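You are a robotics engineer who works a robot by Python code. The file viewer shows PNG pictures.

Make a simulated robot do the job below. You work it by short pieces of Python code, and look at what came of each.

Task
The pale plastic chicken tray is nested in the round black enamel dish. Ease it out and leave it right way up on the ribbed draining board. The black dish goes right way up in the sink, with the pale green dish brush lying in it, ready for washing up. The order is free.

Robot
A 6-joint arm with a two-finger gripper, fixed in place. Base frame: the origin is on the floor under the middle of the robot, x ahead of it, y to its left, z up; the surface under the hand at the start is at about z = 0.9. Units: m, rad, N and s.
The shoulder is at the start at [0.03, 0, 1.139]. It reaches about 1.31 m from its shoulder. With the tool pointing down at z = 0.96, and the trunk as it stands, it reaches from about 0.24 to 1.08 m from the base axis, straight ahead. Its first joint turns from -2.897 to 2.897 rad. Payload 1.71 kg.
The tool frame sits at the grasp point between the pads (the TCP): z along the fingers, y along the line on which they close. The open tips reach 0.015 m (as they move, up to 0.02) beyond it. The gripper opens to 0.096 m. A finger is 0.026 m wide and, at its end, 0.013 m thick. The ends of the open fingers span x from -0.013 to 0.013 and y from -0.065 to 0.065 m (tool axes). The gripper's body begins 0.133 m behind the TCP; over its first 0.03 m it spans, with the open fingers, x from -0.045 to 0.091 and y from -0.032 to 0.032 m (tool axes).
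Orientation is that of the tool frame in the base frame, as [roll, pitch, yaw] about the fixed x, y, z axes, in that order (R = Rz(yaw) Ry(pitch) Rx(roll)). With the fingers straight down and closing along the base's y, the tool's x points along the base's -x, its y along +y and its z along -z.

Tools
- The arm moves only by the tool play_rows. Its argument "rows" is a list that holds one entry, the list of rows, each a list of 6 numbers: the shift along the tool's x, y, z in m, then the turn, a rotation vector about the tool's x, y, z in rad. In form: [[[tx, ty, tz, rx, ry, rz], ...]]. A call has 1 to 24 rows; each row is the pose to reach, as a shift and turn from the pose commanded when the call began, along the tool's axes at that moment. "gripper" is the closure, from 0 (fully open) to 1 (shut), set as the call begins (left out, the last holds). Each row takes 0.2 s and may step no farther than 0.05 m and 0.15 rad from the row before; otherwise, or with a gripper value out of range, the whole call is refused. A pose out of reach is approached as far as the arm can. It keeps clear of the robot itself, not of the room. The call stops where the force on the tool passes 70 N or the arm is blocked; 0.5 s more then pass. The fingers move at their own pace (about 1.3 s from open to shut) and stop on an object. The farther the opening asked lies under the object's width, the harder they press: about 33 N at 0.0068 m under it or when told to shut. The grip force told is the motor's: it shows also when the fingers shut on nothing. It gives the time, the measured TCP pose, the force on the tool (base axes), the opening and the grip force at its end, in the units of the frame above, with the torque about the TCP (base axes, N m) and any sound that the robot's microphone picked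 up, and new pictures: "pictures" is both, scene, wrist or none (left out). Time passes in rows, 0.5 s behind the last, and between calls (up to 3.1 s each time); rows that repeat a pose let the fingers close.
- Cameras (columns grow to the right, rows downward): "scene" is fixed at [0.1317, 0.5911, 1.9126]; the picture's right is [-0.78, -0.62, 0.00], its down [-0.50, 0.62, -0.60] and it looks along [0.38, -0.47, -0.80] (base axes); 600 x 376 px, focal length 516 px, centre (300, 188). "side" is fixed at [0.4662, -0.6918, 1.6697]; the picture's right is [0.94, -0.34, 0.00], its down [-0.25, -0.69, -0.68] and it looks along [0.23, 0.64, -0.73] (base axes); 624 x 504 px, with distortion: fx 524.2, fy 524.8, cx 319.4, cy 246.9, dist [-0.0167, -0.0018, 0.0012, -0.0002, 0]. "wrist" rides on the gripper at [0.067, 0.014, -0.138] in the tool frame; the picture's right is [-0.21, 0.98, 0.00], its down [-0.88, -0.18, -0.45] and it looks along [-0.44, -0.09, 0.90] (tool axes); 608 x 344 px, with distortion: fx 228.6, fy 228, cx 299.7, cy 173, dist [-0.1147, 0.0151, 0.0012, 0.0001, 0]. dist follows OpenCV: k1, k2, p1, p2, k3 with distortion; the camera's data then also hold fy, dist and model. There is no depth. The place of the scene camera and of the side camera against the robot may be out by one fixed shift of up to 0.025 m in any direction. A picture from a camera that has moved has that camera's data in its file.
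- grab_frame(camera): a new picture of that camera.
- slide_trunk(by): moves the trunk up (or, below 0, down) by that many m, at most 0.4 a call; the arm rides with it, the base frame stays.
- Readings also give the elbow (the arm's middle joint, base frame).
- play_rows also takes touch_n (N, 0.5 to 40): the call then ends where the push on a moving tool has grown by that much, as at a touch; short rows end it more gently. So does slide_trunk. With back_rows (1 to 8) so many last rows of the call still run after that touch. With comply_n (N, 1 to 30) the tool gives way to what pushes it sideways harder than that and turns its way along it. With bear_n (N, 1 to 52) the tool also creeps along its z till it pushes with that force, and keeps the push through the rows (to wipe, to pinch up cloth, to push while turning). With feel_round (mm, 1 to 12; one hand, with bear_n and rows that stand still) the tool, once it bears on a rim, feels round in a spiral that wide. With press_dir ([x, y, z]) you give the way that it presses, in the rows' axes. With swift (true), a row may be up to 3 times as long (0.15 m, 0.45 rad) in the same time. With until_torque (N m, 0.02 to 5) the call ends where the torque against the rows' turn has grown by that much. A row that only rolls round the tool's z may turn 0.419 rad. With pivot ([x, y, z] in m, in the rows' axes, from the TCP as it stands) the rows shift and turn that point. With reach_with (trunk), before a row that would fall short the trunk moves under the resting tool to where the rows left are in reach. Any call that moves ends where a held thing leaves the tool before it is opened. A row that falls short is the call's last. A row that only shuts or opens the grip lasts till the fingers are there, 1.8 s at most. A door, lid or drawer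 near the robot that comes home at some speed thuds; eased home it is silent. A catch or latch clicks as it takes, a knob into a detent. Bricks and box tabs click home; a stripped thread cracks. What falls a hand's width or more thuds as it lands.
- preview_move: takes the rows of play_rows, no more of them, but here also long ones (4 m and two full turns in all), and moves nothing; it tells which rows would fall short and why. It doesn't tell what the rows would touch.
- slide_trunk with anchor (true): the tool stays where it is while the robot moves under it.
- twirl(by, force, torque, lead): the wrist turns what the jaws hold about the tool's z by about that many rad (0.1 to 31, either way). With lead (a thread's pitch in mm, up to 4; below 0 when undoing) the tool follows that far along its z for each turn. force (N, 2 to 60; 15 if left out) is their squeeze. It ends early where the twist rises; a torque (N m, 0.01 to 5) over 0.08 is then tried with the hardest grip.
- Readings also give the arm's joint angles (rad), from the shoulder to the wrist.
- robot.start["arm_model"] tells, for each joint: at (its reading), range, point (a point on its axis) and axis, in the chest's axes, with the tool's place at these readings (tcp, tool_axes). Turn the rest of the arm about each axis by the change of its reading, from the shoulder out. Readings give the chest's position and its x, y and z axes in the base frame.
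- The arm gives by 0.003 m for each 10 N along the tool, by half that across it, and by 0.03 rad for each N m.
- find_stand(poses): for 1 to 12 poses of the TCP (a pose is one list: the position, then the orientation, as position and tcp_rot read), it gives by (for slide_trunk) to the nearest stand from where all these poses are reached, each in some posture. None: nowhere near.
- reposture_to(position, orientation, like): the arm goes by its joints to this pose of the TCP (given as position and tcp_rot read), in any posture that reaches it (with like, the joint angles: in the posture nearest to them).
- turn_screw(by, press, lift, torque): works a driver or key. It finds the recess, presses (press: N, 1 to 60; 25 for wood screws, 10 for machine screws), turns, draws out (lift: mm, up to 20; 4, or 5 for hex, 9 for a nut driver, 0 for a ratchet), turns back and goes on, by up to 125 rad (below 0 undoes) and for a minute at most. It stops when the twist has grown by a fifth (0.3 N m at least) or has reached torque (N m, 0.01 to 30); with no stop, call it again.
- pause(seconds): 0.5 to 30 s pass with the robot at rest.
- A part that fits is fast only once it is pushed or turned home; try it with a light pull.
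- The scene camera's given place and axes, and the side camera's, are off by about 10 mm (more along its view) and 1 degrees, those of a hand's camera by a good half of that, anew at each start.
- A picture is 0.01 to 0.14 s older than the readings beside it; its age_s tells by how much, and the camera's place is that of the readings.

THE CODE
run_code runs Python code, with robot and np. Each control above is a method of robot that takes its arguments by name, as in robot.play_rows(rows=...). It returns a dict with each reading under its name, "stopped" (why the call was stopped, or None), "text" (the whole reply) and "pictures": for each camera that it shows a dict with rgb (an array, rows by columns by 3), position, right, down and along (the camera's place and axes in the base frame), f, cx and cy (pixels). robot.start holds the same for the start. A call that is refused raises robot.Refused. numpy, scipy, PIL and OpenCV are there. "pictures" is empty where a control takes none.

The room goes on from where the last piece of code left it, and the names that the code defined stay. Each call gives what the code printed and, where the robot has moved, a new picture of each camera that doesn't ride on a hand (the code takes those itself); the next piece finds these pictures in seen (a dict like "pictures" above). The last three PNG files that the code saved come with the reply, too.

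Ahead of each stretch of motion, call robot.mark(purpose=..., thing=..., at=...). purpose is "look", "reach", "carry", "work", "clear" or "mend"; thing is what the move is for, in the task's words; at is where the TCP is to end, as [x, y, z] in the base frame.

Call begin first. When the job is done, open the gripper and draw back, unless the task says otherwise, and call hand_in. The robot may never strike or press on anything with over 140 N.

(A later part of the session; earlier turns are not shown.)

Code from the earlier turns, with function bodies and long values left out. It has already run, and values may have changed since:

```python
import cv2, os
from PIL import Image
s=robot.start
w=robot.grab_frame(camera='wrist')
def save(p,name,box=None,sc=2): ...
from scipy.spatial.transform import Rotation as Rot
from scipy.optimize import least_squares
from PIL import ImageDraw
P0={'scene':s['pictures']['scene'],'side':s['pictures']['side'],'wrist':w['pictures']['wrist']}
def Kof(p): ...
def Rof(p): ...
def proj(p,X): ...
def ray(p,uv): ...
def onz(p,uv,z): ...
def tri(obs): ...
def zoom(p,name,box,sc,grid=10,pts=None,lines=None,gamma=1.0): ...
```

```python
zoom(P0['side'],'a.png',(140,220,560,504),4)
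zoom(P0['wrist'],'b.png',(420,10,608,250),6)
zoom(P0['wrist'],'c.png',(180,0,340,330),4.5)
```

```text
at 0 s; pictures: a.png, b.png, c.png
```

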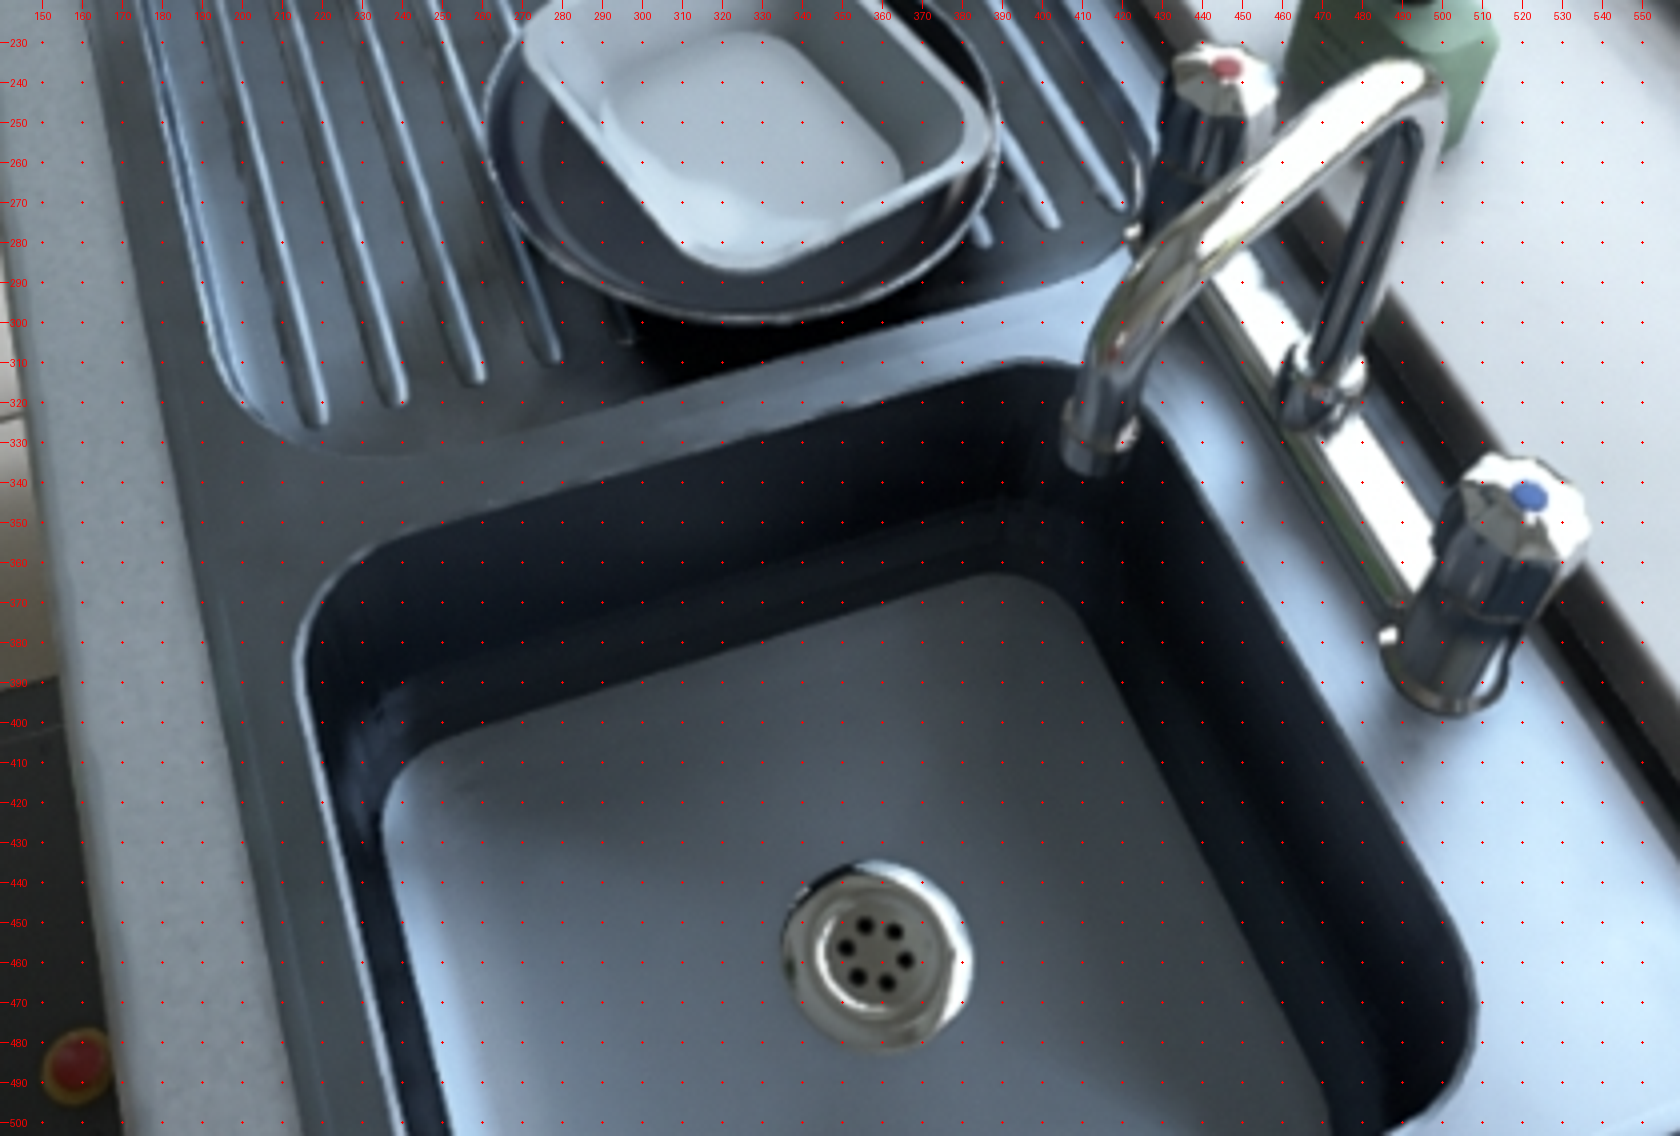

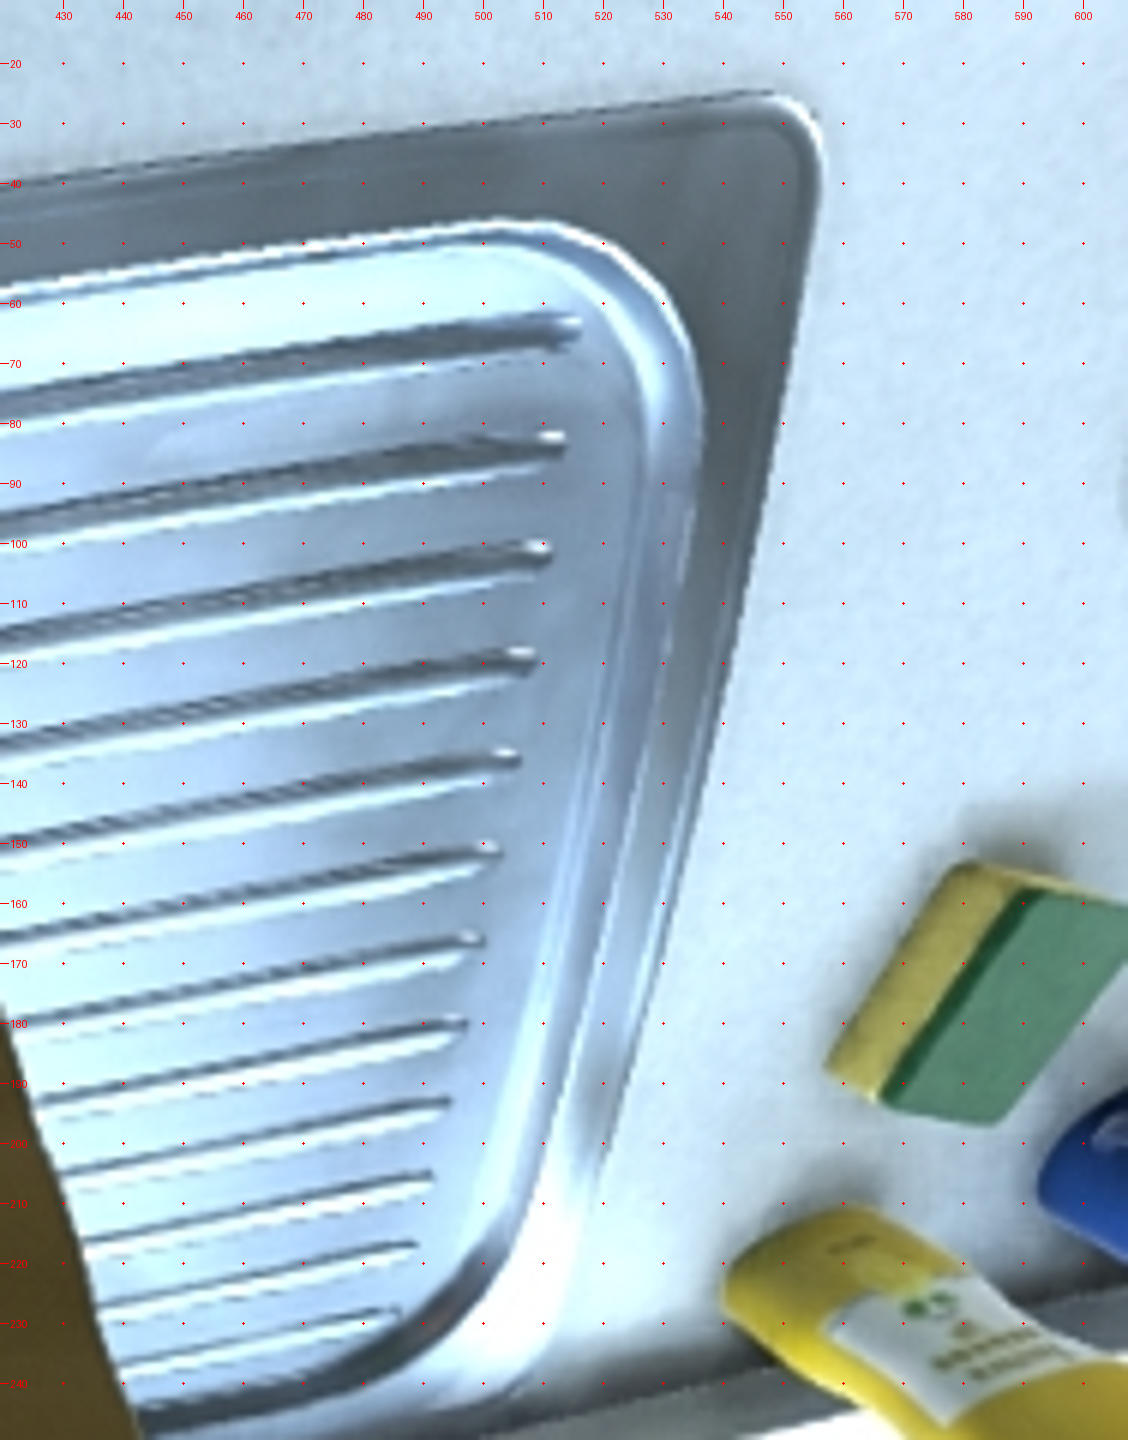

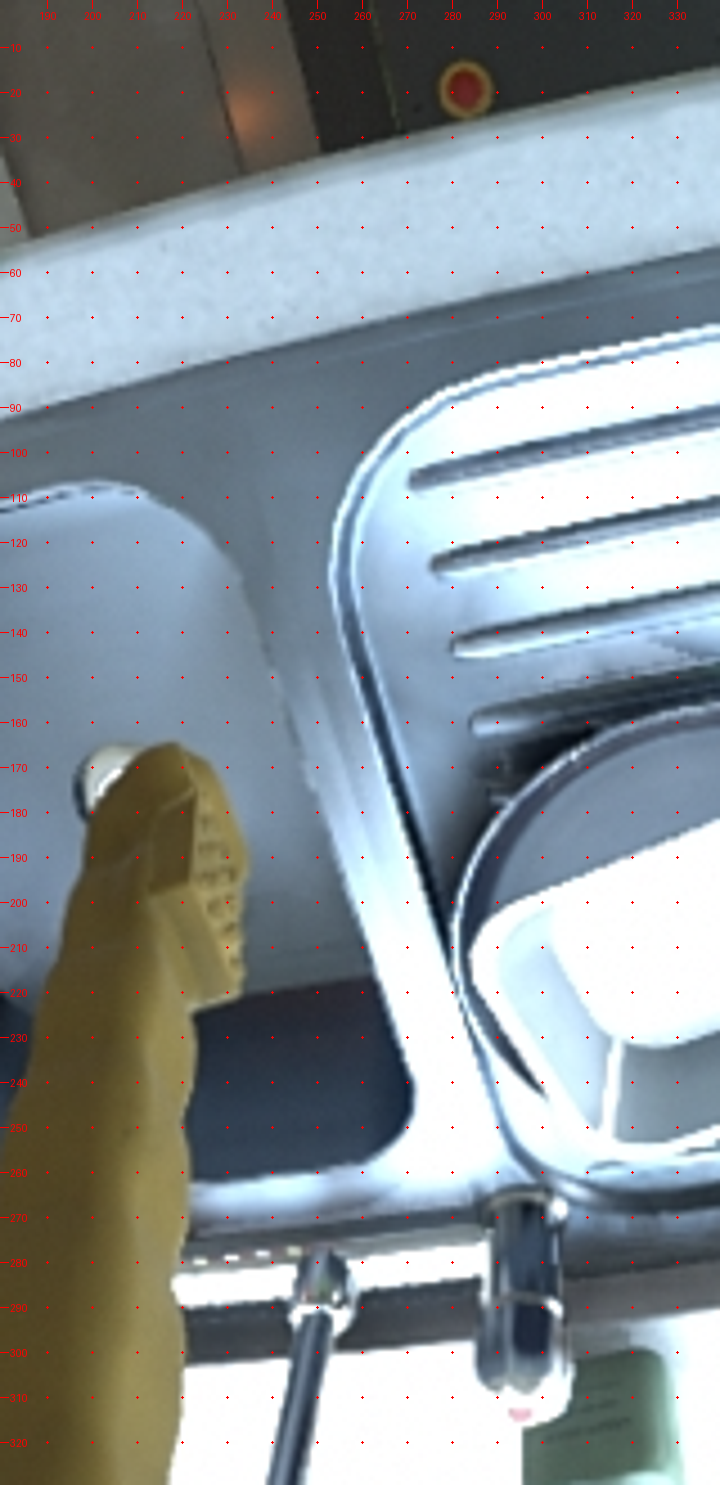

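```python
L={}
def add(n,c,uv): L.setdefault(n,{})[c]=np.array(uv,float)
for i,uv in enumerate([(248,316.5),(235.3,306.3),(222.8,296),(210.5,286.2),(199,276.5),(187.5,267),(176.3,257.5),(165.3,248.7),(154.3,240),(144,231.5),(133.5,223),(123.5,214.7)]): add(f'f{i}','scene',uv)
for i,uv in enumerate([(194.5,167.5),(209.5,164.7),(224.3,161.8),(239,159),(253.5,156.3),(268,153.5),(282.3,151),(296.3,148.3),(310.3,145.7),(324,143),(337.5,140.5)]): add(f'f{i+1}','side',uv)
for i,uv in enumerate([(515.5,64.5),(513.3,83.5),(511,102),(508.5,119.7),(506,136.3),(503,152),(500,166.7),(497.3,181),(494.5,194),(491.5,206),(489,217.5),(486.3,228.5)]): add(f'f{i}','wrist',uv)
for i,uv in {0:(375,179.5),1:(363,172.7),2:(351.3,166),3:(340,159),11:(256,108)}.items(): add(f'n{i}','scene',uv)
for i,uv in {0:(218.5,325.5),1:(238.7,320.3),2:(258.5,315),3:(278,310),4:(296.5,305),11:(419,272)}.items(): add(f'n{i}','side',uv)
for i,uv in {0:(270.7,106.7),1:(275.5,125.7),2:(280,143.7),3:(284.3,160.7),4:(288.5,177)}.items(): add(f'n{i}','wrist',uv)
add('red','scene',(260.7,59.5));add('red','side',(446,236));add('red','wrist',(295,313.7))
add('blue','scene',(314.7,18.5));add('blue','side',(521.7,343.3))
add('drain','scene',(366.3,131.2));add('drain','side',(358.3,458))
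add('estop','scene',(406.5,347));add('estop','side',(159,485.5));add('estop','wrist',(283,19.3))
for n,o in L.items():
    X,e=tri([(P0[c],uv) for c,uv in o.items()]); print(n,X.round(4),e)
def Rt(r): return Rot.from_euler('xyz',r['tcp_rot']).as_matrix()
R0=Rt(s); p0=np.array(s['position'])
tips=[p0+R0@np.array([x,y,0.015]) for y in(-0.065,-0.052,0.052,0.065) for x in(-.013,.013)]
zoom(P0['scene'],'a.png',(340,70,420,140),14,pts=proj(P0['scene'],tips))
zoom(P0['side'],'b.png',(150,140,220,225),12,pts=proj(P0['side'],tips))
zoom(P0['wrist'],'c.png',(180,110,440,240),6,pts=proj(P0['wrist'],tips))
```

```text
f0 [0.473  0.3278 0.9216] [array([1.2, 0.8]), array([0.4, 1.6])]
f1 [0.5128 0.3266 0.9074] [array([0.6, 1.9]), array([-2.7, -3.7]), array([-6.3,  3.9])]
f2 [0.5484 0.3263 0.9071] [array([0.7, 2.3]), array([-2.5, -3.9]), array([-6.4,  3.8])]
f3 [0.5842 0.3264 0.9066] [array([0.8, 2.5]), array([-2.3, -4. ]), array([-6.4,  3.5])]
f4 [0.6196 0.3259 0.9066] [array([0.6, 2.6]), array([-2.4, -4.2]), array([-6.5,  3.2])]
f5 [0.6554 0.3255 0.906 ] [array([0.7, 2.8]), array([-2.2, -4.3]), array([-6.4,  3.1])]
f6 [0.6912 0.3249 0.9058] [array([0.7, 3.1]), array([-2.2, -4.3]), array([-6.3,  3.1])]
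f7 [0.7274 0.3248 0.905 ] [array([0.6, 3.1]), array([-2.1, -4.6]), array([-6.5,  2.6])]
f8 [0.7635 0.3251 0.9043] [array([0.6, 3.4]), array([-2. , -4.7]), array([-6.4,  2.5])]
f9 [0.7994 0.3248 0.9034] [array([0.5, 3.6]), array([-2. , -4.6]), array([-6.3,  2.5])]
f10 [0.8355 0.325  0.9033] [array([0.5, 3.8]), array([-2. , -4.8]), array([-6.3,  2.5])]
f11 [0.8715 0.3246 0.903 ] [array([0.5, 4. ]), array([-1.9, -5. ]), array([-6.3,  2.3])]
n0 [ 0.474  -0.1307  0.902 ] [array([-1. ,  2.9]), array([-1.8, -2.2]), array([-4.7,  3.2])]
n1 [ 0.5103 -0.131   0.9005] [array([-1.2,  2.8]), array([-1.7, -2. ]), array([-4.5,  2.8])]
n2 [ 0.5467 -0.1314  0.8995] [array([-1.4,  2.6]), array([-1.6, -1.9]), array([-4.4,  2.4])]
n3 [ 0.5832 -0.1321  0.8992] [array([-1.6,  2.6]), array([-1.5, -2. ]), array([-4.6,  2. ])]
n11 [ 0.8685 -0.1425  0.9027] [array([1.2, 1.1]), array([ 1.7, -1.5])]
n4 [ 0.6244 -0.1253  0.8833] [array([ 0.8, -0.8]), array([-0.4, -0.8])]
red [ 0.879  -0.1756  1.0361] [array([-1.5,  3.6]), array([ 0.3, -4.1]), array([-5.4,  1. ])]
blue [ 0.8726 -0.4083  1.0424] [array([1.1, 1.2]), array([ 2.5, -2. ])]
drain [ 0.649  -0.3838  0.7577] [array([0.5, 0.3]), array([ 0.8, -0.6])]
estop [ 0.2289 -0.095   0.241 ] [array([0.8, 1.9]), array([-0.7, -2.4]), array([-1.8,  2. ])]
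at 0 s; pictures: a.png, b.png, c.png
```

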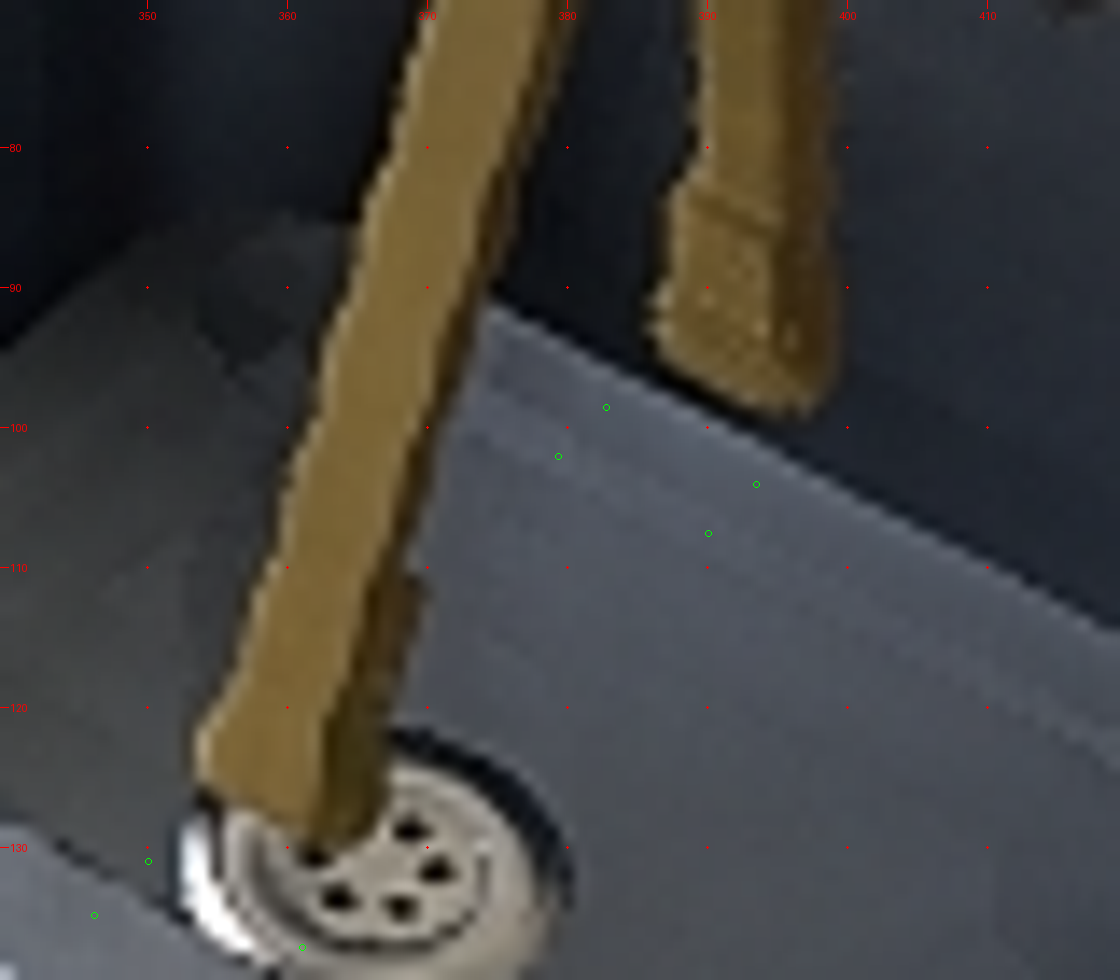

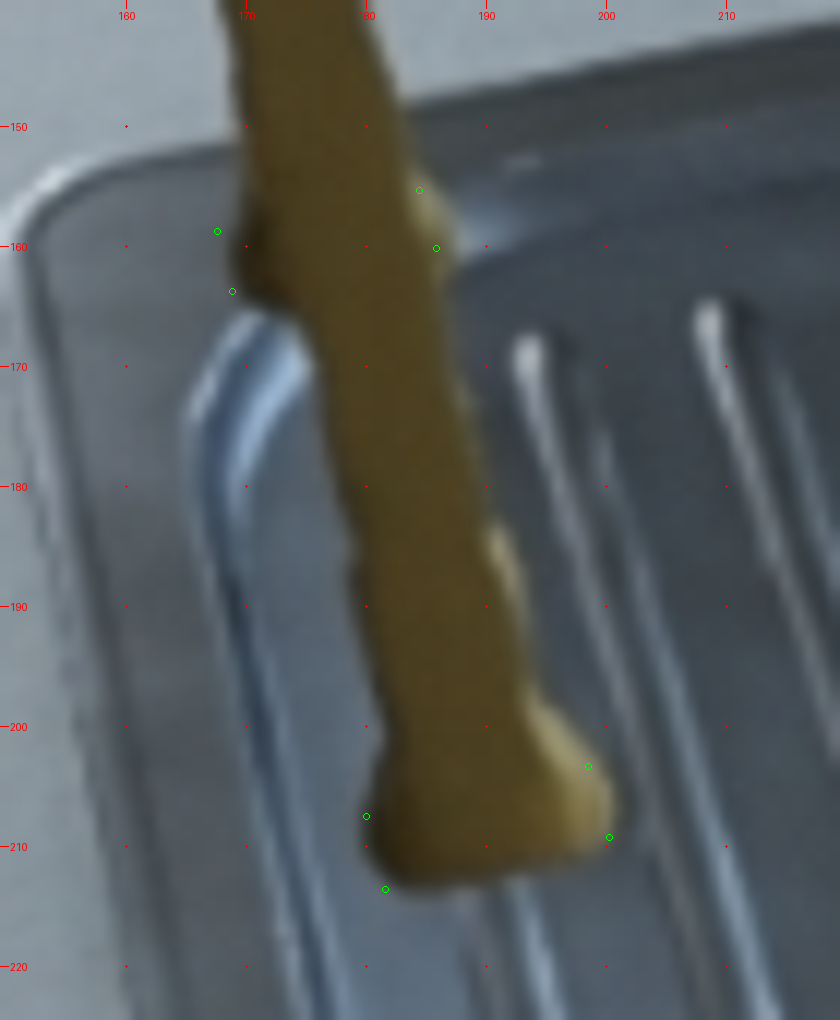

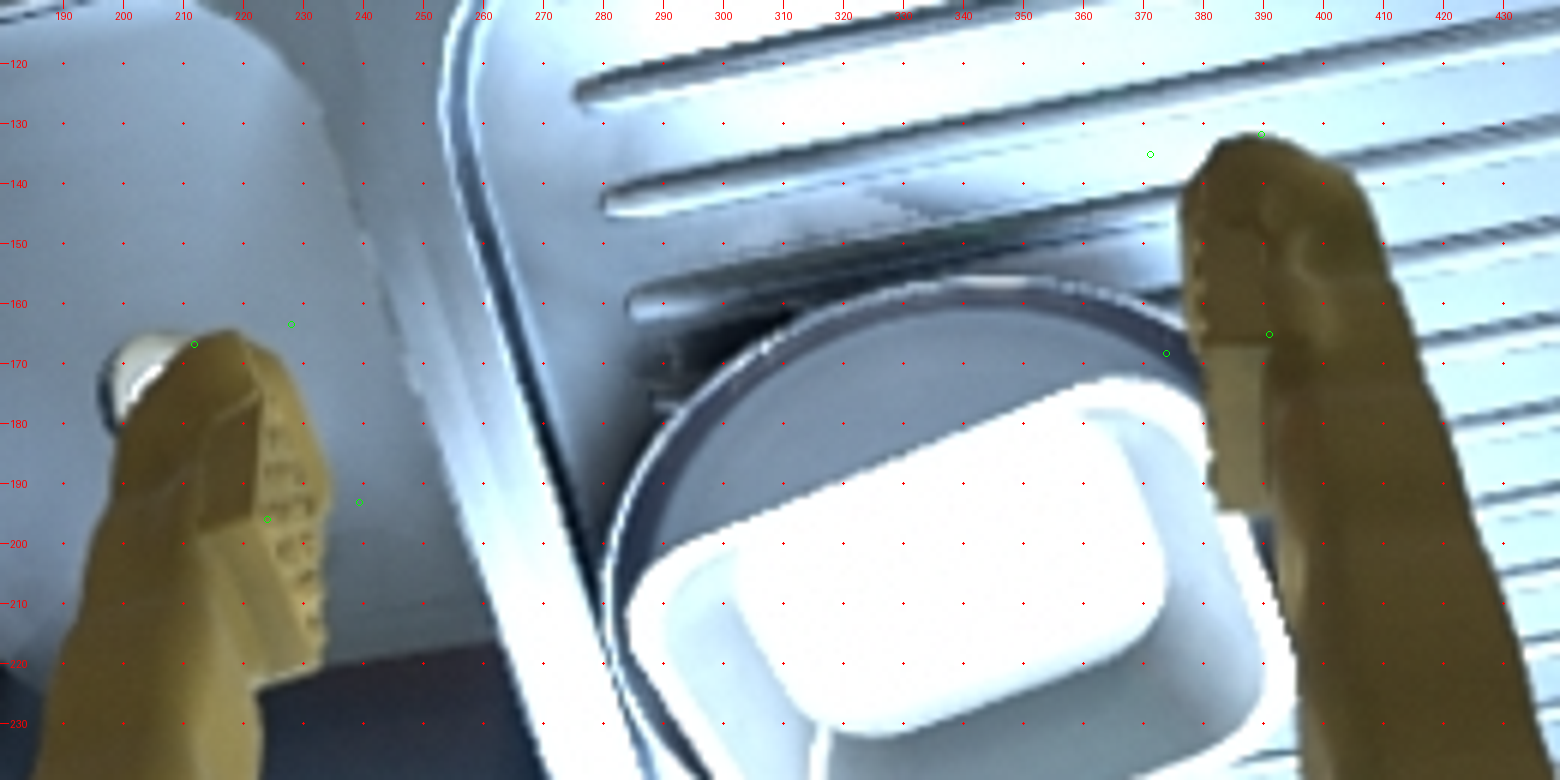

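```python
tipc=[p0+R0@np.array([0,y,0.015]) for y in(-0.0585,0.0585)]
FIX=[]  # (camera key, X, uv, sigma)
for X in tipc:
    FIX.append(('scene',X,proj(P0['scene'],X)[0]+[6.5,-9.2],1.0))
    FIX.append(('side',X,proj(P0['side'],X)[0]+[0.7,1.0],1.0))
    FIX.append(('wrist',X,proj(P0['wrist'],X)[0]+[0.3,1.0],2.5))
CAM=dict(P0)
def corr(p,x):
    R=Rof(p); q=dict(p); q['position']=p['position']+R@x[:3]
    R2=R@Rot.from_rotvec(x[3:6]).as_matrix()
    q['right'],q['down'],q['along']=R2.T
    return q
def kind(c): return 'wrist' if c.startswith('w') else ('scene' if c.startswith('sc') else 'side')
def BA(flat=True,verbose=True):
    names=[n for n in L if len(L[n])>1]
    X0=np.array([tri([(CAM[c],uv) for c,uv in L[n].items()])[0] for n in names])
    ks={'scene':0,'side':6,'wrist':12}
    def res(x):
        C={c:corr(p,x[ks[kind(c)]:ks[kind(c)]+6]) for c,p in CAM.items()}
        X=x[18:].reshape(-1,3); r=[]
        for c in C:
            idx=[i for i,n in enumerate(names) if c in L[n]]
            if idx: r+=list(((proj(C[c],X[idx])-np.array([L[names[i]][c] for i in idx]))/0.6).ravel())
        for c,Y,uv,sg in FIX: r+=list((proj(C[c],Y)[0]-uv)/sg)
        r+=list(x[0:3]/0.014)+list(x[3:6]/0.012)+list(x[6:9]/0.014)+list(x[9:12]/0.012)+list(x[12:15]/0.004)+list(x[15:18]/0.007)
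        zf=np.array([X[i,2] for i,n in enumerate(names) if n[0]=='f' and n[1:].isdigit()]); zn=np.array([X[i,2] for i,n in enumerate(names) if n[0]=='n' and n[1:].isdigit()])
        r+=list((zf-zf.mean())/0.001)+list((zn-zn.mean())/0.001)
        if flat: r.append((zf.mean()-zn.mean())/0.002)
        return np.array(r)
    o=least_squares(res,np.r_[np.zeros(18),X0.ravel()],loss='soft_l1',x_scale=0.01)
    x=o.x
    if verbose:
        print('cost',o.cost,len(o.fun)); print(x[:18].reshape(3,6).round(4))
        for n,X in zip(names,x[18:].reshape(-1,3)): print(n,X.round(4))
    return {k:x[v:v+6] for k,v in ks.items()},dict(zip(names,x[18:].reshape(-1,3)))
CX,LX=BA(flat=False)
CX,LX=BA(flat=True)
C0={c:corr(p,CX[c]) for c,p in P0.items()}
```

```text
cost 14.281740820861671 170
[[-0.0097  0.0174 -0.0044 -0.0018 -0.0025 -0.0063]
 [ 0.0028  0.0078 -0.0065  0.0137 -0.0021 -0.0101]
 [ 0.001  -0.0013  0.0112 -0.006  -0.0021  0.0031]]
f0 [0.4806 0.3438 0.8917]
f1 [0.516  0.3439 0.8918]
f2 [0.5523 0.3437 0.8919]
f3 [0.5887 0.3438 0.8918]
f4 [0.6247 0.3434 0.892 ]
f5 [0.661  0.3429 0.8919]
f6 [0.6974 0.3423 0.8919]
f7 [0.734  0.3421 0.8918]
f8 [0.7705 0.3423 0.8917]
f9 [0.8066 0.3418 0.8915]
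f10 [0.8433 0.342  0.8915]
f11 [0.8798 0.3416 0.8915]
n0 [ 0.4778 -0.1226  0.8867]
n1 [ 0.5147 -0.1228  0.8864]
n2 [ 0.5515 -0.123   0.8863]
n3 [ 0.5885 -0.1236  0.8863]
n11 [ 0.8788 -0.1244  0.8865]
n4 [ 0.6256 -0.1239  0.8866]
red [ 0.888  -0.1667  1.0248]
blue [ 0.8873 -0.3976  1.0231]
drain [ 0.6583 -0.3732  0.7347]
estop [ 0.2326 -0.0863  0.2166]
cost 15.241715421725145 171
[[-0.0121  0.0217 -0.0048  0.0019 -0.     -0.0085]
 [ 0.0014  0.003  -0.0076  0.0077 -0.0001 -0.0111]
 [ 0.0013 -0.0015  0.0119 -0.007  -0.0063  0.0008]]
f0 [0.4807 0.3426 0.8883]
f1 [0.5163 0.3428 0.8885]
f2 [0.5526 0.3426 0.8885]
f3 [0.5891 0.3427 0.8885]
f4 [0.6251 0.3423 0.8886]
f5 [0.6615 0.3418 0.8885]
f6 [0.698  0.3412 0.8885]
f7 [0.7347 0.341  0.8884]
f8 [0.7712 0.3412 0.8883]
f9 [0.8074 0.3407 0.8881]
f10 [0.8441 0.3409 0.8881]
f11 [0.8807 0.3405 0.8882]
n0 [ 0.4779 -0.1243  0.8867]
n1 [ 0.5147 -0.1245  0.8864]
n2 [ 0.5515 -0.1247  0.8863]
n3 [ 0.5885 -0.1254  0.8863]
n11 [ 0.8792 -0.1261  0.8865]
n4 [ 0.6257 -0.1257  0.8867]
red [ 0.8884 -0.1676  1.0248]
blue [ 0.8876 -0.3986  1.0245]
drain [ 0.6584 -0.3759  0.7355]
estop [ 0.2322 -0.0915  0.2146]
at 0 s; pictures: none, as the robot has not moved
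```

```python
def zp(box,sc,pts): return np.array([(box[0]+x/sc-.5,box[1]+y/sc-.5) for x,y in pts])
bA,bB,bC=(215,85),(250,185),(265,140)
dish_obs={'scene':zp(bA,9,[(355,302),(270,350),(195,420),(150,500),(130,590),(140,680),(205,795),(320,880),(450,922),(570,932),(700,915),(830,868),(940,780),(1005,680),(1030,580),(1012,490),(970,420)]),
'side':zp(bB,8,[(370,203),(280,250),(150,355),(100,450),(90,530),(107,630),(170,740),(270,830),(400,885),(600,918),(700,917),(850,880),(970,815),(1060,720),(1108,600),(1112,510),(1070,380),(980,280),(840,205)]),
'wrist':zp(bC,8,[(890,185),(780,150),(650,133),(520,145),(400,187),(340,222),(230,305),(170,400),(135,500),(130,580),(145,660)])}
tray_obs={'scene':zp(bA,9,[(520,211),(450,228),(400,268),(300,400),(200,540),(170,600),(180,670),(240,710),(400,770),(560,825),(630,832),(700,815),(745,778),(850,605),(945,455),(957,405),(930,350),(870,315),(750,280),(600,225)]),
'side':zp(bB,8,[(640,118),(560,135),(420,195),(250,268),(190,310),(166,370),(185,425),(320,585),(460,755),(520,808),(610,828),(690,810),(850,728),(1030,635),(1085,590),(1100,540),(1075,475),(940,335),(790,190),(720,137)]),
'wrist':zp(bC,8,[(820,261),(750,277),(550,358),(350,437),(230,485),(175,530),(157,580),(175,630),(250,745),(290,820),(640,895),(760,850),(880,808),(1045,620),(990,465),(915,295),(870,268)])}
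trayin_obs={'scene':zp(bA,9,[(520,242),(460,258),(420,292),(320,425),(235,545),(216,600),(230,655),(280,688),(400,735),(900,365),(850,335),(700,285),(600,250),(918,410),(905,465),(850,555)]),
'side':zp(bB,8,[(640,152),(700,163),(760,203),(900,345),(1020,465),(1048,520),(1035,580),(990,613),(900,660),(570,165)]),
'wrist':zp(bC,8,[(460,912),(520,908),(700,845),(900,778),(980,735),(1005,670),(985,590),(950,490),(880,335),(810,305),(205,590),(235,660),(340,835)])}
trayfl_obs={'scene':zp(bA,9,[(560,408),(500,425),(460,462),(400,545),(335,635),(322,670),(650,422),(760,465),(810,500),(830,545)]),
'side':zp(bB,8,[(610,342),(670,350),(720,382),(800,465),(890,560),(922,620),(540,355),(440,395)]),
'wrist':zp(bC,8,[(480,743),(540,735),(680,685),(810,632),(865,580),(875,520),(850,440),(810,345),(400,715),(350,650),(305,570)])}
def sd_rr(Q,cx,cy,yaw,a,b,r):
    c,s_=np.cos(yaw),np.sin(yaw); d=Q[:,:2]-[cx,cy]
    u=np.abs(d@[c,s_])-(a-r); v=np.abs(d@[-s_,c])-(b-r)
    return np.hypot(np.maximum(u,0),np.maximum(v,0))+np.minimum(np.maximum(u,v),0)-r
def fit_circ(obs,C,x0):
    def f(x): return np.concatenate([np.hypot(*(onz(C[c],uv,x[2])[:,:2]-x[:2]).T)-x[3] for c,uv in obs.items()])*1000
    o=least_squares(f,x0,loss='soft_l1',x_scale=.01); return o.x,np.std(o.fun)
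def fit_rr(obs,C,x0):
    def f(x): return np.concatenate([sd_rr(onz(C[c],uv,x[2]),x[0],x[1],*x[3:]) for c,uv in obs.items()])*1000
    o=least_squares(f,x0,loss='soft_l1',x_scale=.01); return o.x,np.std(o.fun)
np.set_printoptions(precision=4,suppress=True,linewidth=160)
sink_obs={'scene':zp((230,0),6,[(398,570),(420,520),(520,435),(615,357),(720,275),(770,258),(1218,440),(1313,488),(1375,530),(1392,580),(1360,645),(1210,805),(1100,920),(1030,945),(950,932),(900,908),(655,765),(530,695),(430,635)]),
'side':zp((140,220),4,[(297,660),(320,595),(380,545),(600,472),(850,395),(1010,358),(1170,450),(1300,665),(1450,925),(1478,1020),(1450,1095),(400,1120),(340,880)])}
sinkfl_obs={'scene':zp((230,0),6,[(545,672),(620,605),(700,530),(760,512),(900,565),(1050,643),(1240,742)]),'side':zp((140,220),4,[(383,830),(400,775),(450,738),(700,660),(950,580),(1020,575),(1080,610),(1200,835),(1320,1080),(450,1120),(410,950)]),
'wrist':zp((0,0),2.5,[(343,330),(355,375),(400,460),(445,540),(600,549),(655,543)])}
def fitall(C):
    global DISH,TRAY,TRAYIN,TRAYFL,SINK,SINKFL
    DISH,e=fit_circ(dish_obs,C,[.7,-.05,.94,.11]);print('dish',DISH,e)
    TRAY,e=fit_rr(tray_obs,C,[.7,-.05,.96,.2,.07,.09,.03]);print('tray',TRAY,e)
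    TRAYIN,e=fit_rr(trayin_obs,C,[.7,-.05,.96,.2,.07,.09,.03]);print('trayin',TRAYIN,e)
    TRAYFL,e=fit_rr(trayfl_obs,C,[.7,-.05,.9,.2,.06,.08,.03]);print('trayfl',TRAYFL,e)
    SINK,e=fit_rr(sink_obs,C,[.66,-.37,.9,0,.18,.17,.05]);print('sink',SINK,e)
    SINKFL,e=fit_rr(sinkfl_obs,C,[.66,-.37,.74,0,.18,.17,.05]);print('sinkfl',SINKFL,e)
fitall(C0)
zoom(P0['scene'],'a.png',(65,25,260,145),7)
zoom(P0['side'],'b.png',(415,80,540,270),7)
zoom(P0['wrist'],'c.png',(285,280,420,344),10,gamma=2)
```

```text
dish [ 0.7147 -0.0322  0.917   0.1271] 0.8995882515318392
tray [ 0.719  -0.0338  0.9404  0.2413  0.0864  0.1029  0.0384] 0.9005947781243553
trayin [ 0.7182 -0.0343  0.9408  0.2346  0.0775  0.0924  0.0356] 0.9289829839423439
trayfl [ 0.7176 -0.034   0.8967  0.2328  0.0587  0.0753  0.0381] 0.6568293053777746
sink [ 0.638  -0.3758  0.9013 -0.0022  0.1932  0.1756  0.0629] 1.1957289588694862
sinkfl [ 0.6422 -0.3783  0.7329  0.0025  0.1803  0.1669  0.047 ] 1.085939724170936
at 0 s; pictures: a.png, b.png, c.png
```

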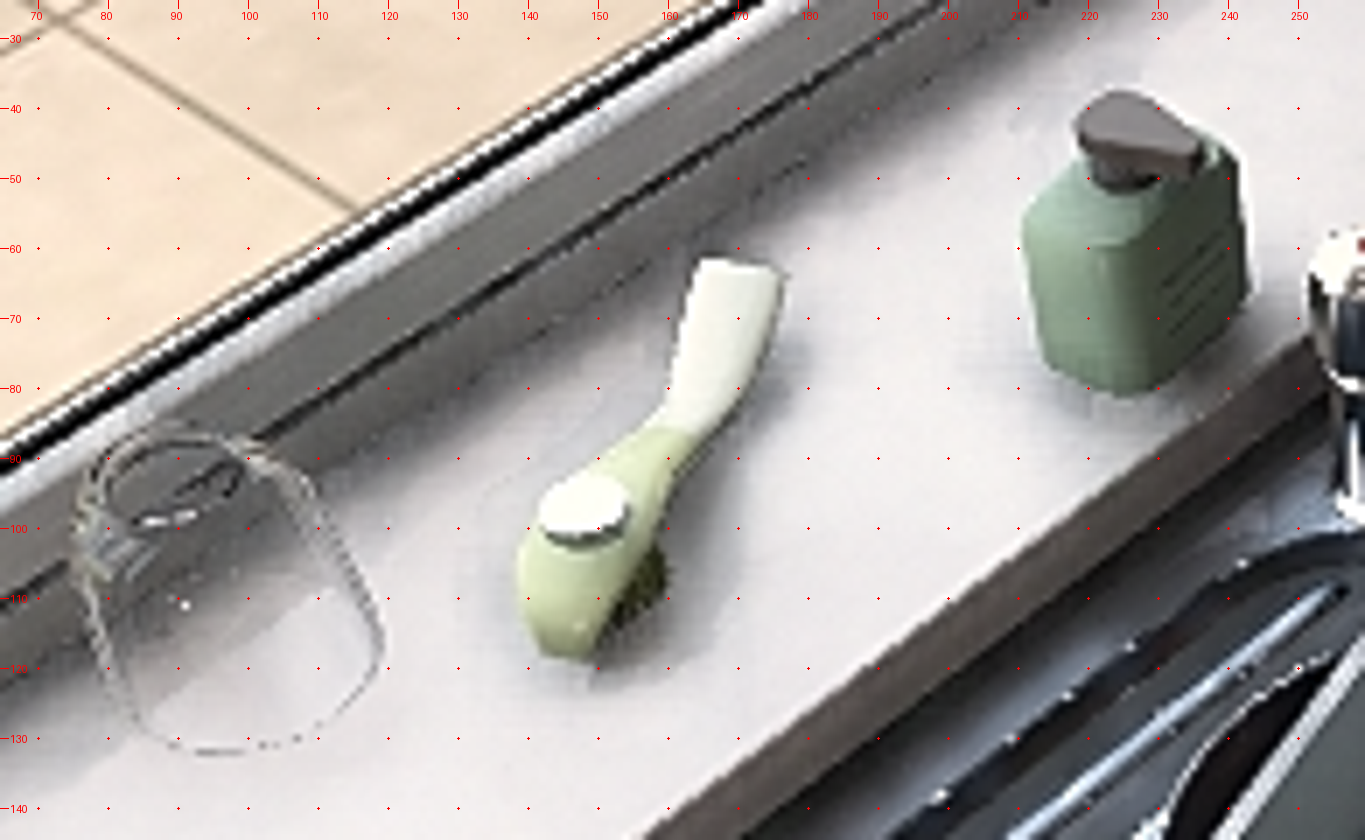

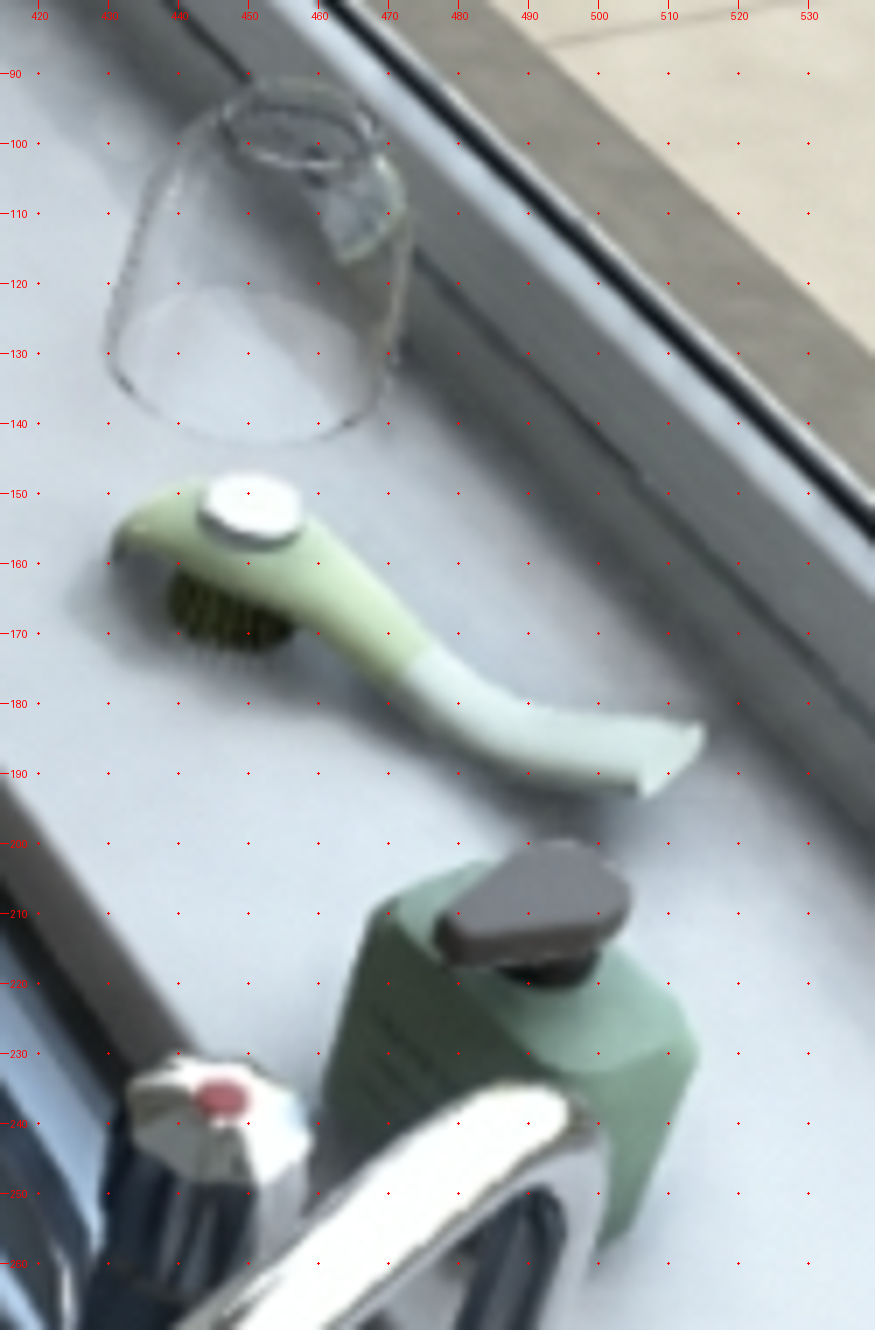

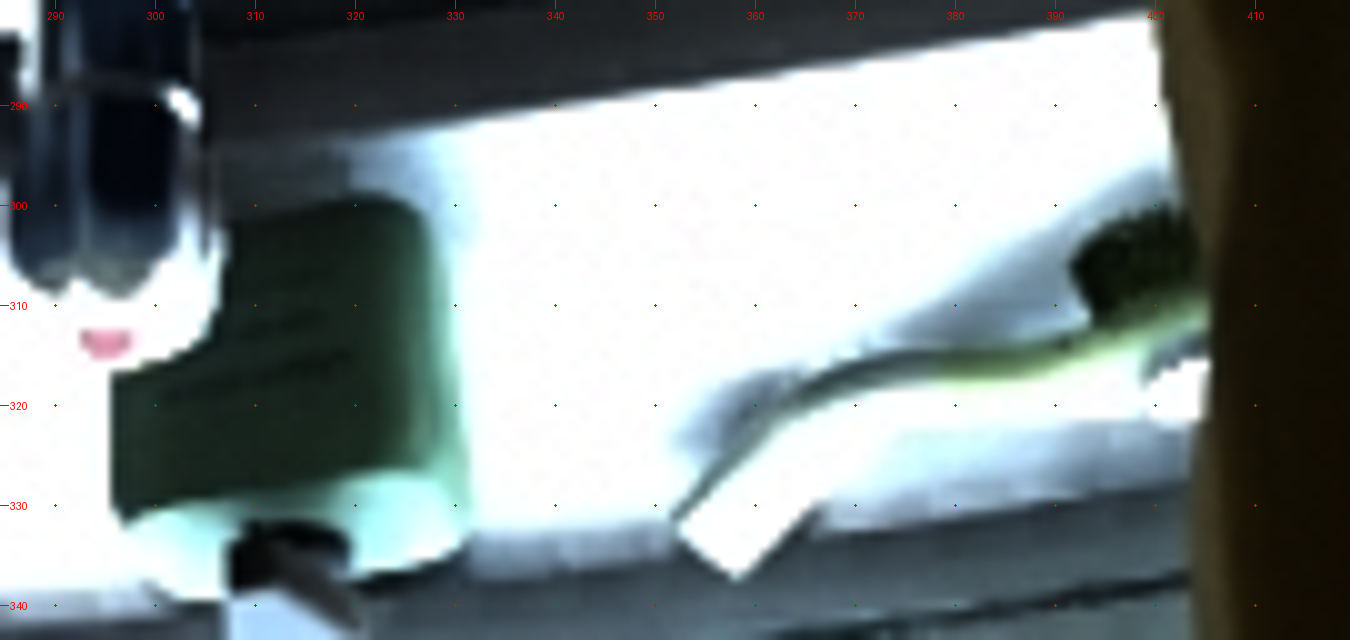

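```python
a=lambda x,y:zp((65,25),7,[(x,y)])[0]; b=lambda x,y:zp((415,80),7,[(x,y)])[0]; c_=lambda x,y:zp((285,280),10,[(x,y)])[0]
F={'cap':{'scene':a(585,503),'side':b(253,505)},
'tailnear':{'scene':a(783,270),'side':b(645,797),'wrist':c_(680,527)},
'tailfar':{'scene':a(700,258),'side':b(703,728),'wrist':c_(738,577)},
'joint':{'scene':a(673,428),'side':b(428,660)},
'nose':{'scene':a(563,650),'side':b(120,535)},
'glasstop':{'scene':a(170,470),'side':b(295,125)},
'glassbase':{'scene':a(245,650),'side':b(250,365)},
'pump':{'scene':a(1125,120),'side':b(565,880)},
'spouttip':{'scene':np.array([356,34.]),'side':np.array([413.5,334])},
'spoutbase':{'scene':np.array([289.5,60.]),'side':np.array([471,311])},
}
for n,o in F.items():
    X,e=tri([(C0[c],uv) for c,uv in o.items()]); print(n,X.round(4),e)
# sill front edge: height where the two views agree
for z in (0.93,0.94,0.95,0.96):
    print(z,onz(C0['scene'],[a(1310,335),a(645,835)],z)[:,0],onz(C0['side'],[b(0,770),b(195,1055)],z)[:,0],onz(C0['wrist'],[c_(450,130),c_(1140,15)],z)[:,0])
# window frame foot, glazing line
for z in (0.94,0.95):
    print('foot',z,onz(C0['scene'],[a(1100,20),a(300,480)],z)[:,0],onz(C0['side'],[b(420,380),b(870,905)],z)[:,0])
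for z in (1.0,1.02,1.04,1.06):
    print('glaze',z,onz(C0['scene'],[a(740,10),a(0,470)],z)[:,0],onz(C0['side'],[b(340,10),b(870,555)],z)[:,0])
# spout curve
for uv in [(289,12),(293,5),(305,1),(330,2),(348,6),(356,15)]:
    d=ray(C0['scene'],uv)[0]
    Xs=np.array([C0['scene']['position']+d*t for t in np.linspace(1.0,1.6,601)])
    T=tri([(C0[c],uv_) for c,uv_ in F['spouttip'].items()])[0];B=tri([(C0[c],uv_) for c,uv_ in F['spoutbase'].items()])[0]
    n=np.cross(T-B,[0,0,1]); i=np.argmin(abs((Xs-B)@n)); print(uv,Xs[i],proj(C0['side'],Xs[i]))
```

```text
cap [1.0481 0.0903 0.9869] [array([-0.2, -0.2]), array([-0.2,  0.2])]
tailnear [ 1.1018 -0.0534  0.9733] [array([-0.3,  0.3]), array([-0., -1.]), array([-0.9, -0.3])]
tailfar [ 1.1309 -0.0374  0.9763] [array([-0.2, -0.3]), array([-0.3,  0.1]), array([-0.1, -0.2])]
joint [1.0783 0.028  0.9641] [array([-0.5, -0.5]), array([-0.6,  0.6])]
nose [1.0277 0.1283 0.9535] [array([-0.1, -0.1]), array([-0.1,  0.1])]
glasstop [1.1139 0.2028 1.0444] [array([-0.2, -0.2]), array([-0.2,  0.2])]
glassbase [1.1169 0.2019 0.953 ] [array([0.1, 0.1]), array([ 0.1, -0.1])]
pump [ 0.9941 -0.1453  1.0455] [array([-0.5, -0.6]), array([-0.9,  0.8])]
spouttip [ 0.7237 -0.3597  1.0721] [array([-0.1, -0.1]), array([-0.2,  0.1])]
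spoutbase [ 0.8875 -0.2824  0.9527] [array([-0.3, -0.3]), array([-0.6,  0.5])]
0.93 [0.9525 0.955 ] [0.9542 0.9514] [0.9659 0.9634]
0.94 [0.944  0.9465] [0.9476 0.9448] [0.9514 0.9489]
0.95 [0.9356 0.938 ] [0.9411 0.9383] [0.9369 0.9345]
0.96 [0.9271 0.9295] [0.9345 0.9317] [0.9224 0.9201]
foot 0.94 [1.1541 1.1891] [1.1802 1.167 ]
foot 0.95 [1.1435 1.1781] [1.1705 1.1574]
glaze 1.0 [1.2088 1.2114] [1.2162 1.2044]
glaze 1.02 [1.1848 1.1874] [1.1939 1.1825]
glaze 1.04 [1.1609 1.1635] [1.1716 1.1605]
glaze 1.06 [1.137  1.1395] [1.1492 1.1385]
(289, 12) [ 0.8864 -0.2832  1.1075] [[492.5147 249.7962]]
(293, 5) [ 0.8764 -0.2877  1.13  ] [[492.0289 242.9005]]
(305, 1) [ 0.8481 -0.3012  1.1463] [[482.6132 246.1008]]
(330, 2) [ 0.7899 -0.3283  1.1539] [[456.5115 266.4865]]
(348, 6) [ 0.7482 -0.3477  1.1503] [[434.7721 287.0279]]
(356, 15) [ 0.728  -0.3572  1.1282] [[421.4801 307.1268]]
at 0 s; pictures: none, as the robot has not moved
```

```python
from scipy.interpolate import CubicSpline, PchipInterpolator
from scipy.spatial.transform import Slerp
def toolR(yaw,tilt=0.,lean=0.):
    # tool y along heading 'yaw'; tilt>0: fingers point toward that heading; lean: about tool y
    y=np.array([np.cos(yaw),np.sin(yaw),0]); z=np.array([0,0,-1.]); x=np.cross(y,z)
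    R=np.array([x,y,z]).T
    return R@Rot.from_rotvec([-tilt,0,0]).as_matrix()@Rot.from_rotvec([0,lean,0]).as_matrix()
ST={'p':p0.copy(),'R':R0.copy(),'r':s}
def to_rows(poses):
    return [list(map(float,np.r_[ST['R'].T@(p-ST['p']),Rot.from_matrix(ST['R'].T@R).as_rotvec()])) for p,R in poses]
def path(wps,v=0.04,wv=0.13,blend=0.35,ramp=2.5,start=None):
    # polyline through the way poses, corners rounded, eased at both ends
    W=[start or (ST['p'],ST['R'])]+[(np.array(p,float),R) for p,R in wps]
    d=[max(np.linalg.norm(W[i+1][0]-W[i][0])/v,Rot.from_matrix(W[i][1].T@W[i+1][1]).magnitude()/wv,1e-3) for i in range(len(W)-1)]
    S=np.r_[0,np.cumsum(d)]
    V=np.array([np.r_[p,Rot.from_matrix(W[0][1].T@R).as_rotvec()] for p,R in W])
    lin=lambda t:np.array([np.interp(t,S,V[:,k]) for k in range(6)])
    def at(t):
        for i in range(1,len(W)-1):
            h=blend*min(d[i-1],d[i])
            if abs(t-S[i])<h:
                u=(t-S[i]+h)/(2*h); return (1-u)**2*lin(S[i]-h)+2*u*(1-u)*V[i]+u*u*lin(S[i]+h)
        return lin(t)
    n=1
    while True:
        k=np.arange(n)+.5; vel=np.minimum(1,np.minimum(k,n-k)/ramp)
        if vel.sum()>=S[-1]: break
        n+=1
    T=np.cumsum(vel)/vel.sum()*S[-1]
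    return [(at(t)[:3],W[0][1]@Rot.from_rotvec(at(t)[3:]).as_matrix()) for t in T]
def play(poses,**kw):
    r=robot.play_rows(rows=[to_rows(poses)],**kw)
    ST['r']=r
    if r['stopped']: ST['p']=np.array(r['position']); ST['R']=Rt(r)
    else: ST['p'],ST['R']=poses[-1][0].copy(),poses[-1][1].copy()
    print(r['text']); print('stopped:',r['stopped'],'| err',(np.array(r['position'])-poses[-1][0]).round(4),Rot.from_matrix(Rt(r)@poses[-1][1].T).as_rotvec().round(3))
    return r
def prev(poses):
    print(len(poses),robot.preview_move(rows=[to_rows(poses)])['text'])
def eul(R): return list(map(float,Rot.from_matrix(R).as_euler('xyz')))
def tray_grasp():
    yaw=TRAYIN[3]; n=np.array([np.cos(yaw),np.sin(yaw),0]); R=toolR(yaw,np.radians(23))
    top=np.r_[TRAYIN[:2],TRAY[2]]-n*TRAYIN[4]
    return top+R[:,2]*0.007-R[:,1]*0.004,R
gT,RT=tray_grasp(); print(gT,RT)
preT=gT-RT[:,2]*0.075
ps=path([(preT,RT)]); prev(ps)
Rd=toolR(0,np.radians(25))
prev([(gT,RT),(np.array([.57,.22,.94]),toolR(0,.4)),(np.array([.595,-.03,.91]),Rd),(np.array([.52,-.377,1.0]),Rd),(np.array([.52,-.377,.755]),Rd)])
for t in (0,5,10,15):
    Rb=toolR(np.radians(27),np.radians(t)); prev([(np.array([1.04,.04,1.08]),Rb),(np.array([1.07,.045,.965]),Rb)])
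dishfl={'scene':zp(bA,9,[(960,480),(978,560),(972,640),(945,720),(880,800),(270,800),(400,880)]),'side':zp(bB,8,[(155,440),(140,540),(160,650),(230,765),(330,840),(850,840),(950,750)]),'wrist':zp(bC,8,[(190,480),(240,360),(330,270),(450,205),(620,172),(780,192),(880,245)])}
print(fit_circ(dishfl,C0,[.715,-.03,.89,.11]))
```

```text
[ 0.6419 -0.0525  0.9324] [[-0.2325  0.8953  0.38  ]
 [ 0.9726  0.214   0.0908]
 [ 0.      0.3907 -0.9205]]
14 every row is in reach
5 would fall short: row 5 (row 5: joint 3 at its end (1 is at the shoulder); short by 0.077 m and 0.0 rad; the last pose is in reach with the trunk moved by -0.1 m; with reach_with the robot looks for a place from which the rows are in reach)
2 every row is in reach
2 every row is in reach
2 every row is in reach
2 every row is in reach
(array([ 0.7129, -0.0323,  0.9112,  0.1134]), np.float64(1.850050904011598))
at 0 s; pictures: scene, side
```

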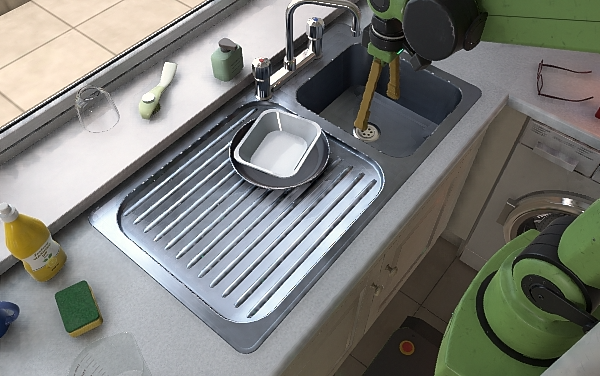

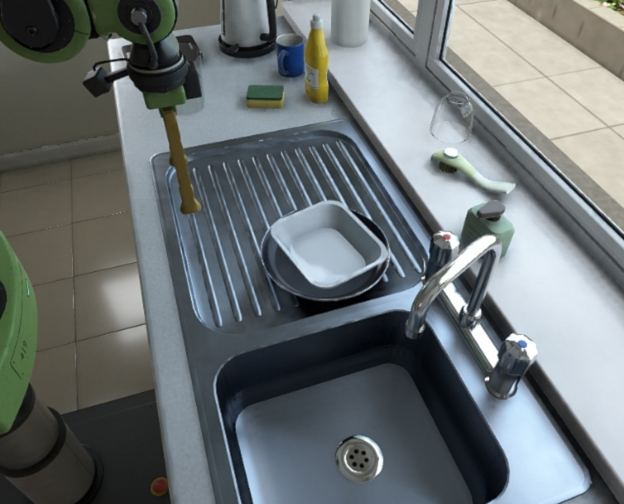

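```python
robot.mark(purpose='reach',thing='pale plastic chicken tray',at=list(map(float,gT)))
r=play(path([(preT,RT)]),gripper=0.55,pictures='wrist')
W1=r['pictures']['wrist']
def rr_pts(x,n=12):
    cx,cy,z,yaw,a_,b_,r_=x; P=[]
    for k,(sx,sy) in enumerate([(1,1),(-1,1),(-1,-1),(1,-1)]):
        for t in np.linspace(k*np.pi/2,(k+1)*np.pi/2,n): P.append([sx*(a_-r_)+r_*np.cos(t),sy*(b_-r_)+r_*np.sin(t)])
    P=np.array(P+[P[0]]); Q=[]
    for i in range(len(P)-1):
        m=max(1,int(np.linalg.norm(P[i+1]-P[i])/0.005)); Q+=[P[i]+(P[i+1]-P[i])*j/m for j in range(m)]
    P=np.array(Q+[P[-1]]); c,s_=np.cos(yaw),np.sin(yaw)
    return np.c_[cx+P@[c,-s_],cy+P@[s_,c],np.full(len(P),z)]
def circ(x):
    t=np.linspace(0,2*np.pi,120); return np.c_[x[0]+x[3]*np.cos(t),x[1]+x[3]*np.sin(t),np.full(120,x[2])]
cw=corr(W1,CX['wrist'])
zoom(W1,'a.png',(0,0,608,344),2.6,grid=20,lines=[proj(cw,rr_pts(TRAY)),proj(cw,rr_pts(TRAYIN)),proj(cw,rr_pts(TRAYFL)),proj(cw,circ(DISH))],pts=proj(cw,np.array([v for k,v in LX.items() if k[0]=='n' or k in('red','blue','drain')])))
```

```text
time: 3.9
position: [0.6109, -0.0607, 1.0016]
tcp_rot: [2.738, 0.002, 1.811]
wrist_force: [0.5, 0.7, -0.2]
ft_torque: [0.03, 0.02, 0.01]
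grip_width: 0.0432
finger_force: 0.1
joint angles: [0.178, 0.236, 0.0, 2.55, 0.173, 1.187, 1.119]
elbow: [0.1434, -0.0204, 1.6225]
joints allow a turn about the tool's z of: [1.745, -4.014]
trunk travel left (down, up): [-0.306, 0.084]
chest position: [0.0172, -0.0008, 1.1382]
chest axes: [[0.9999, -0.0002, -0.0155], [0.0002, 1.0, 0.0], [0.0155, 0.0, 0.9999]]
stopped: None | err [-0.0025 -0.0014  0.0002] [-0.001 -0.003  0.006]
at 4 s; pictures: scene, side, a.png
```

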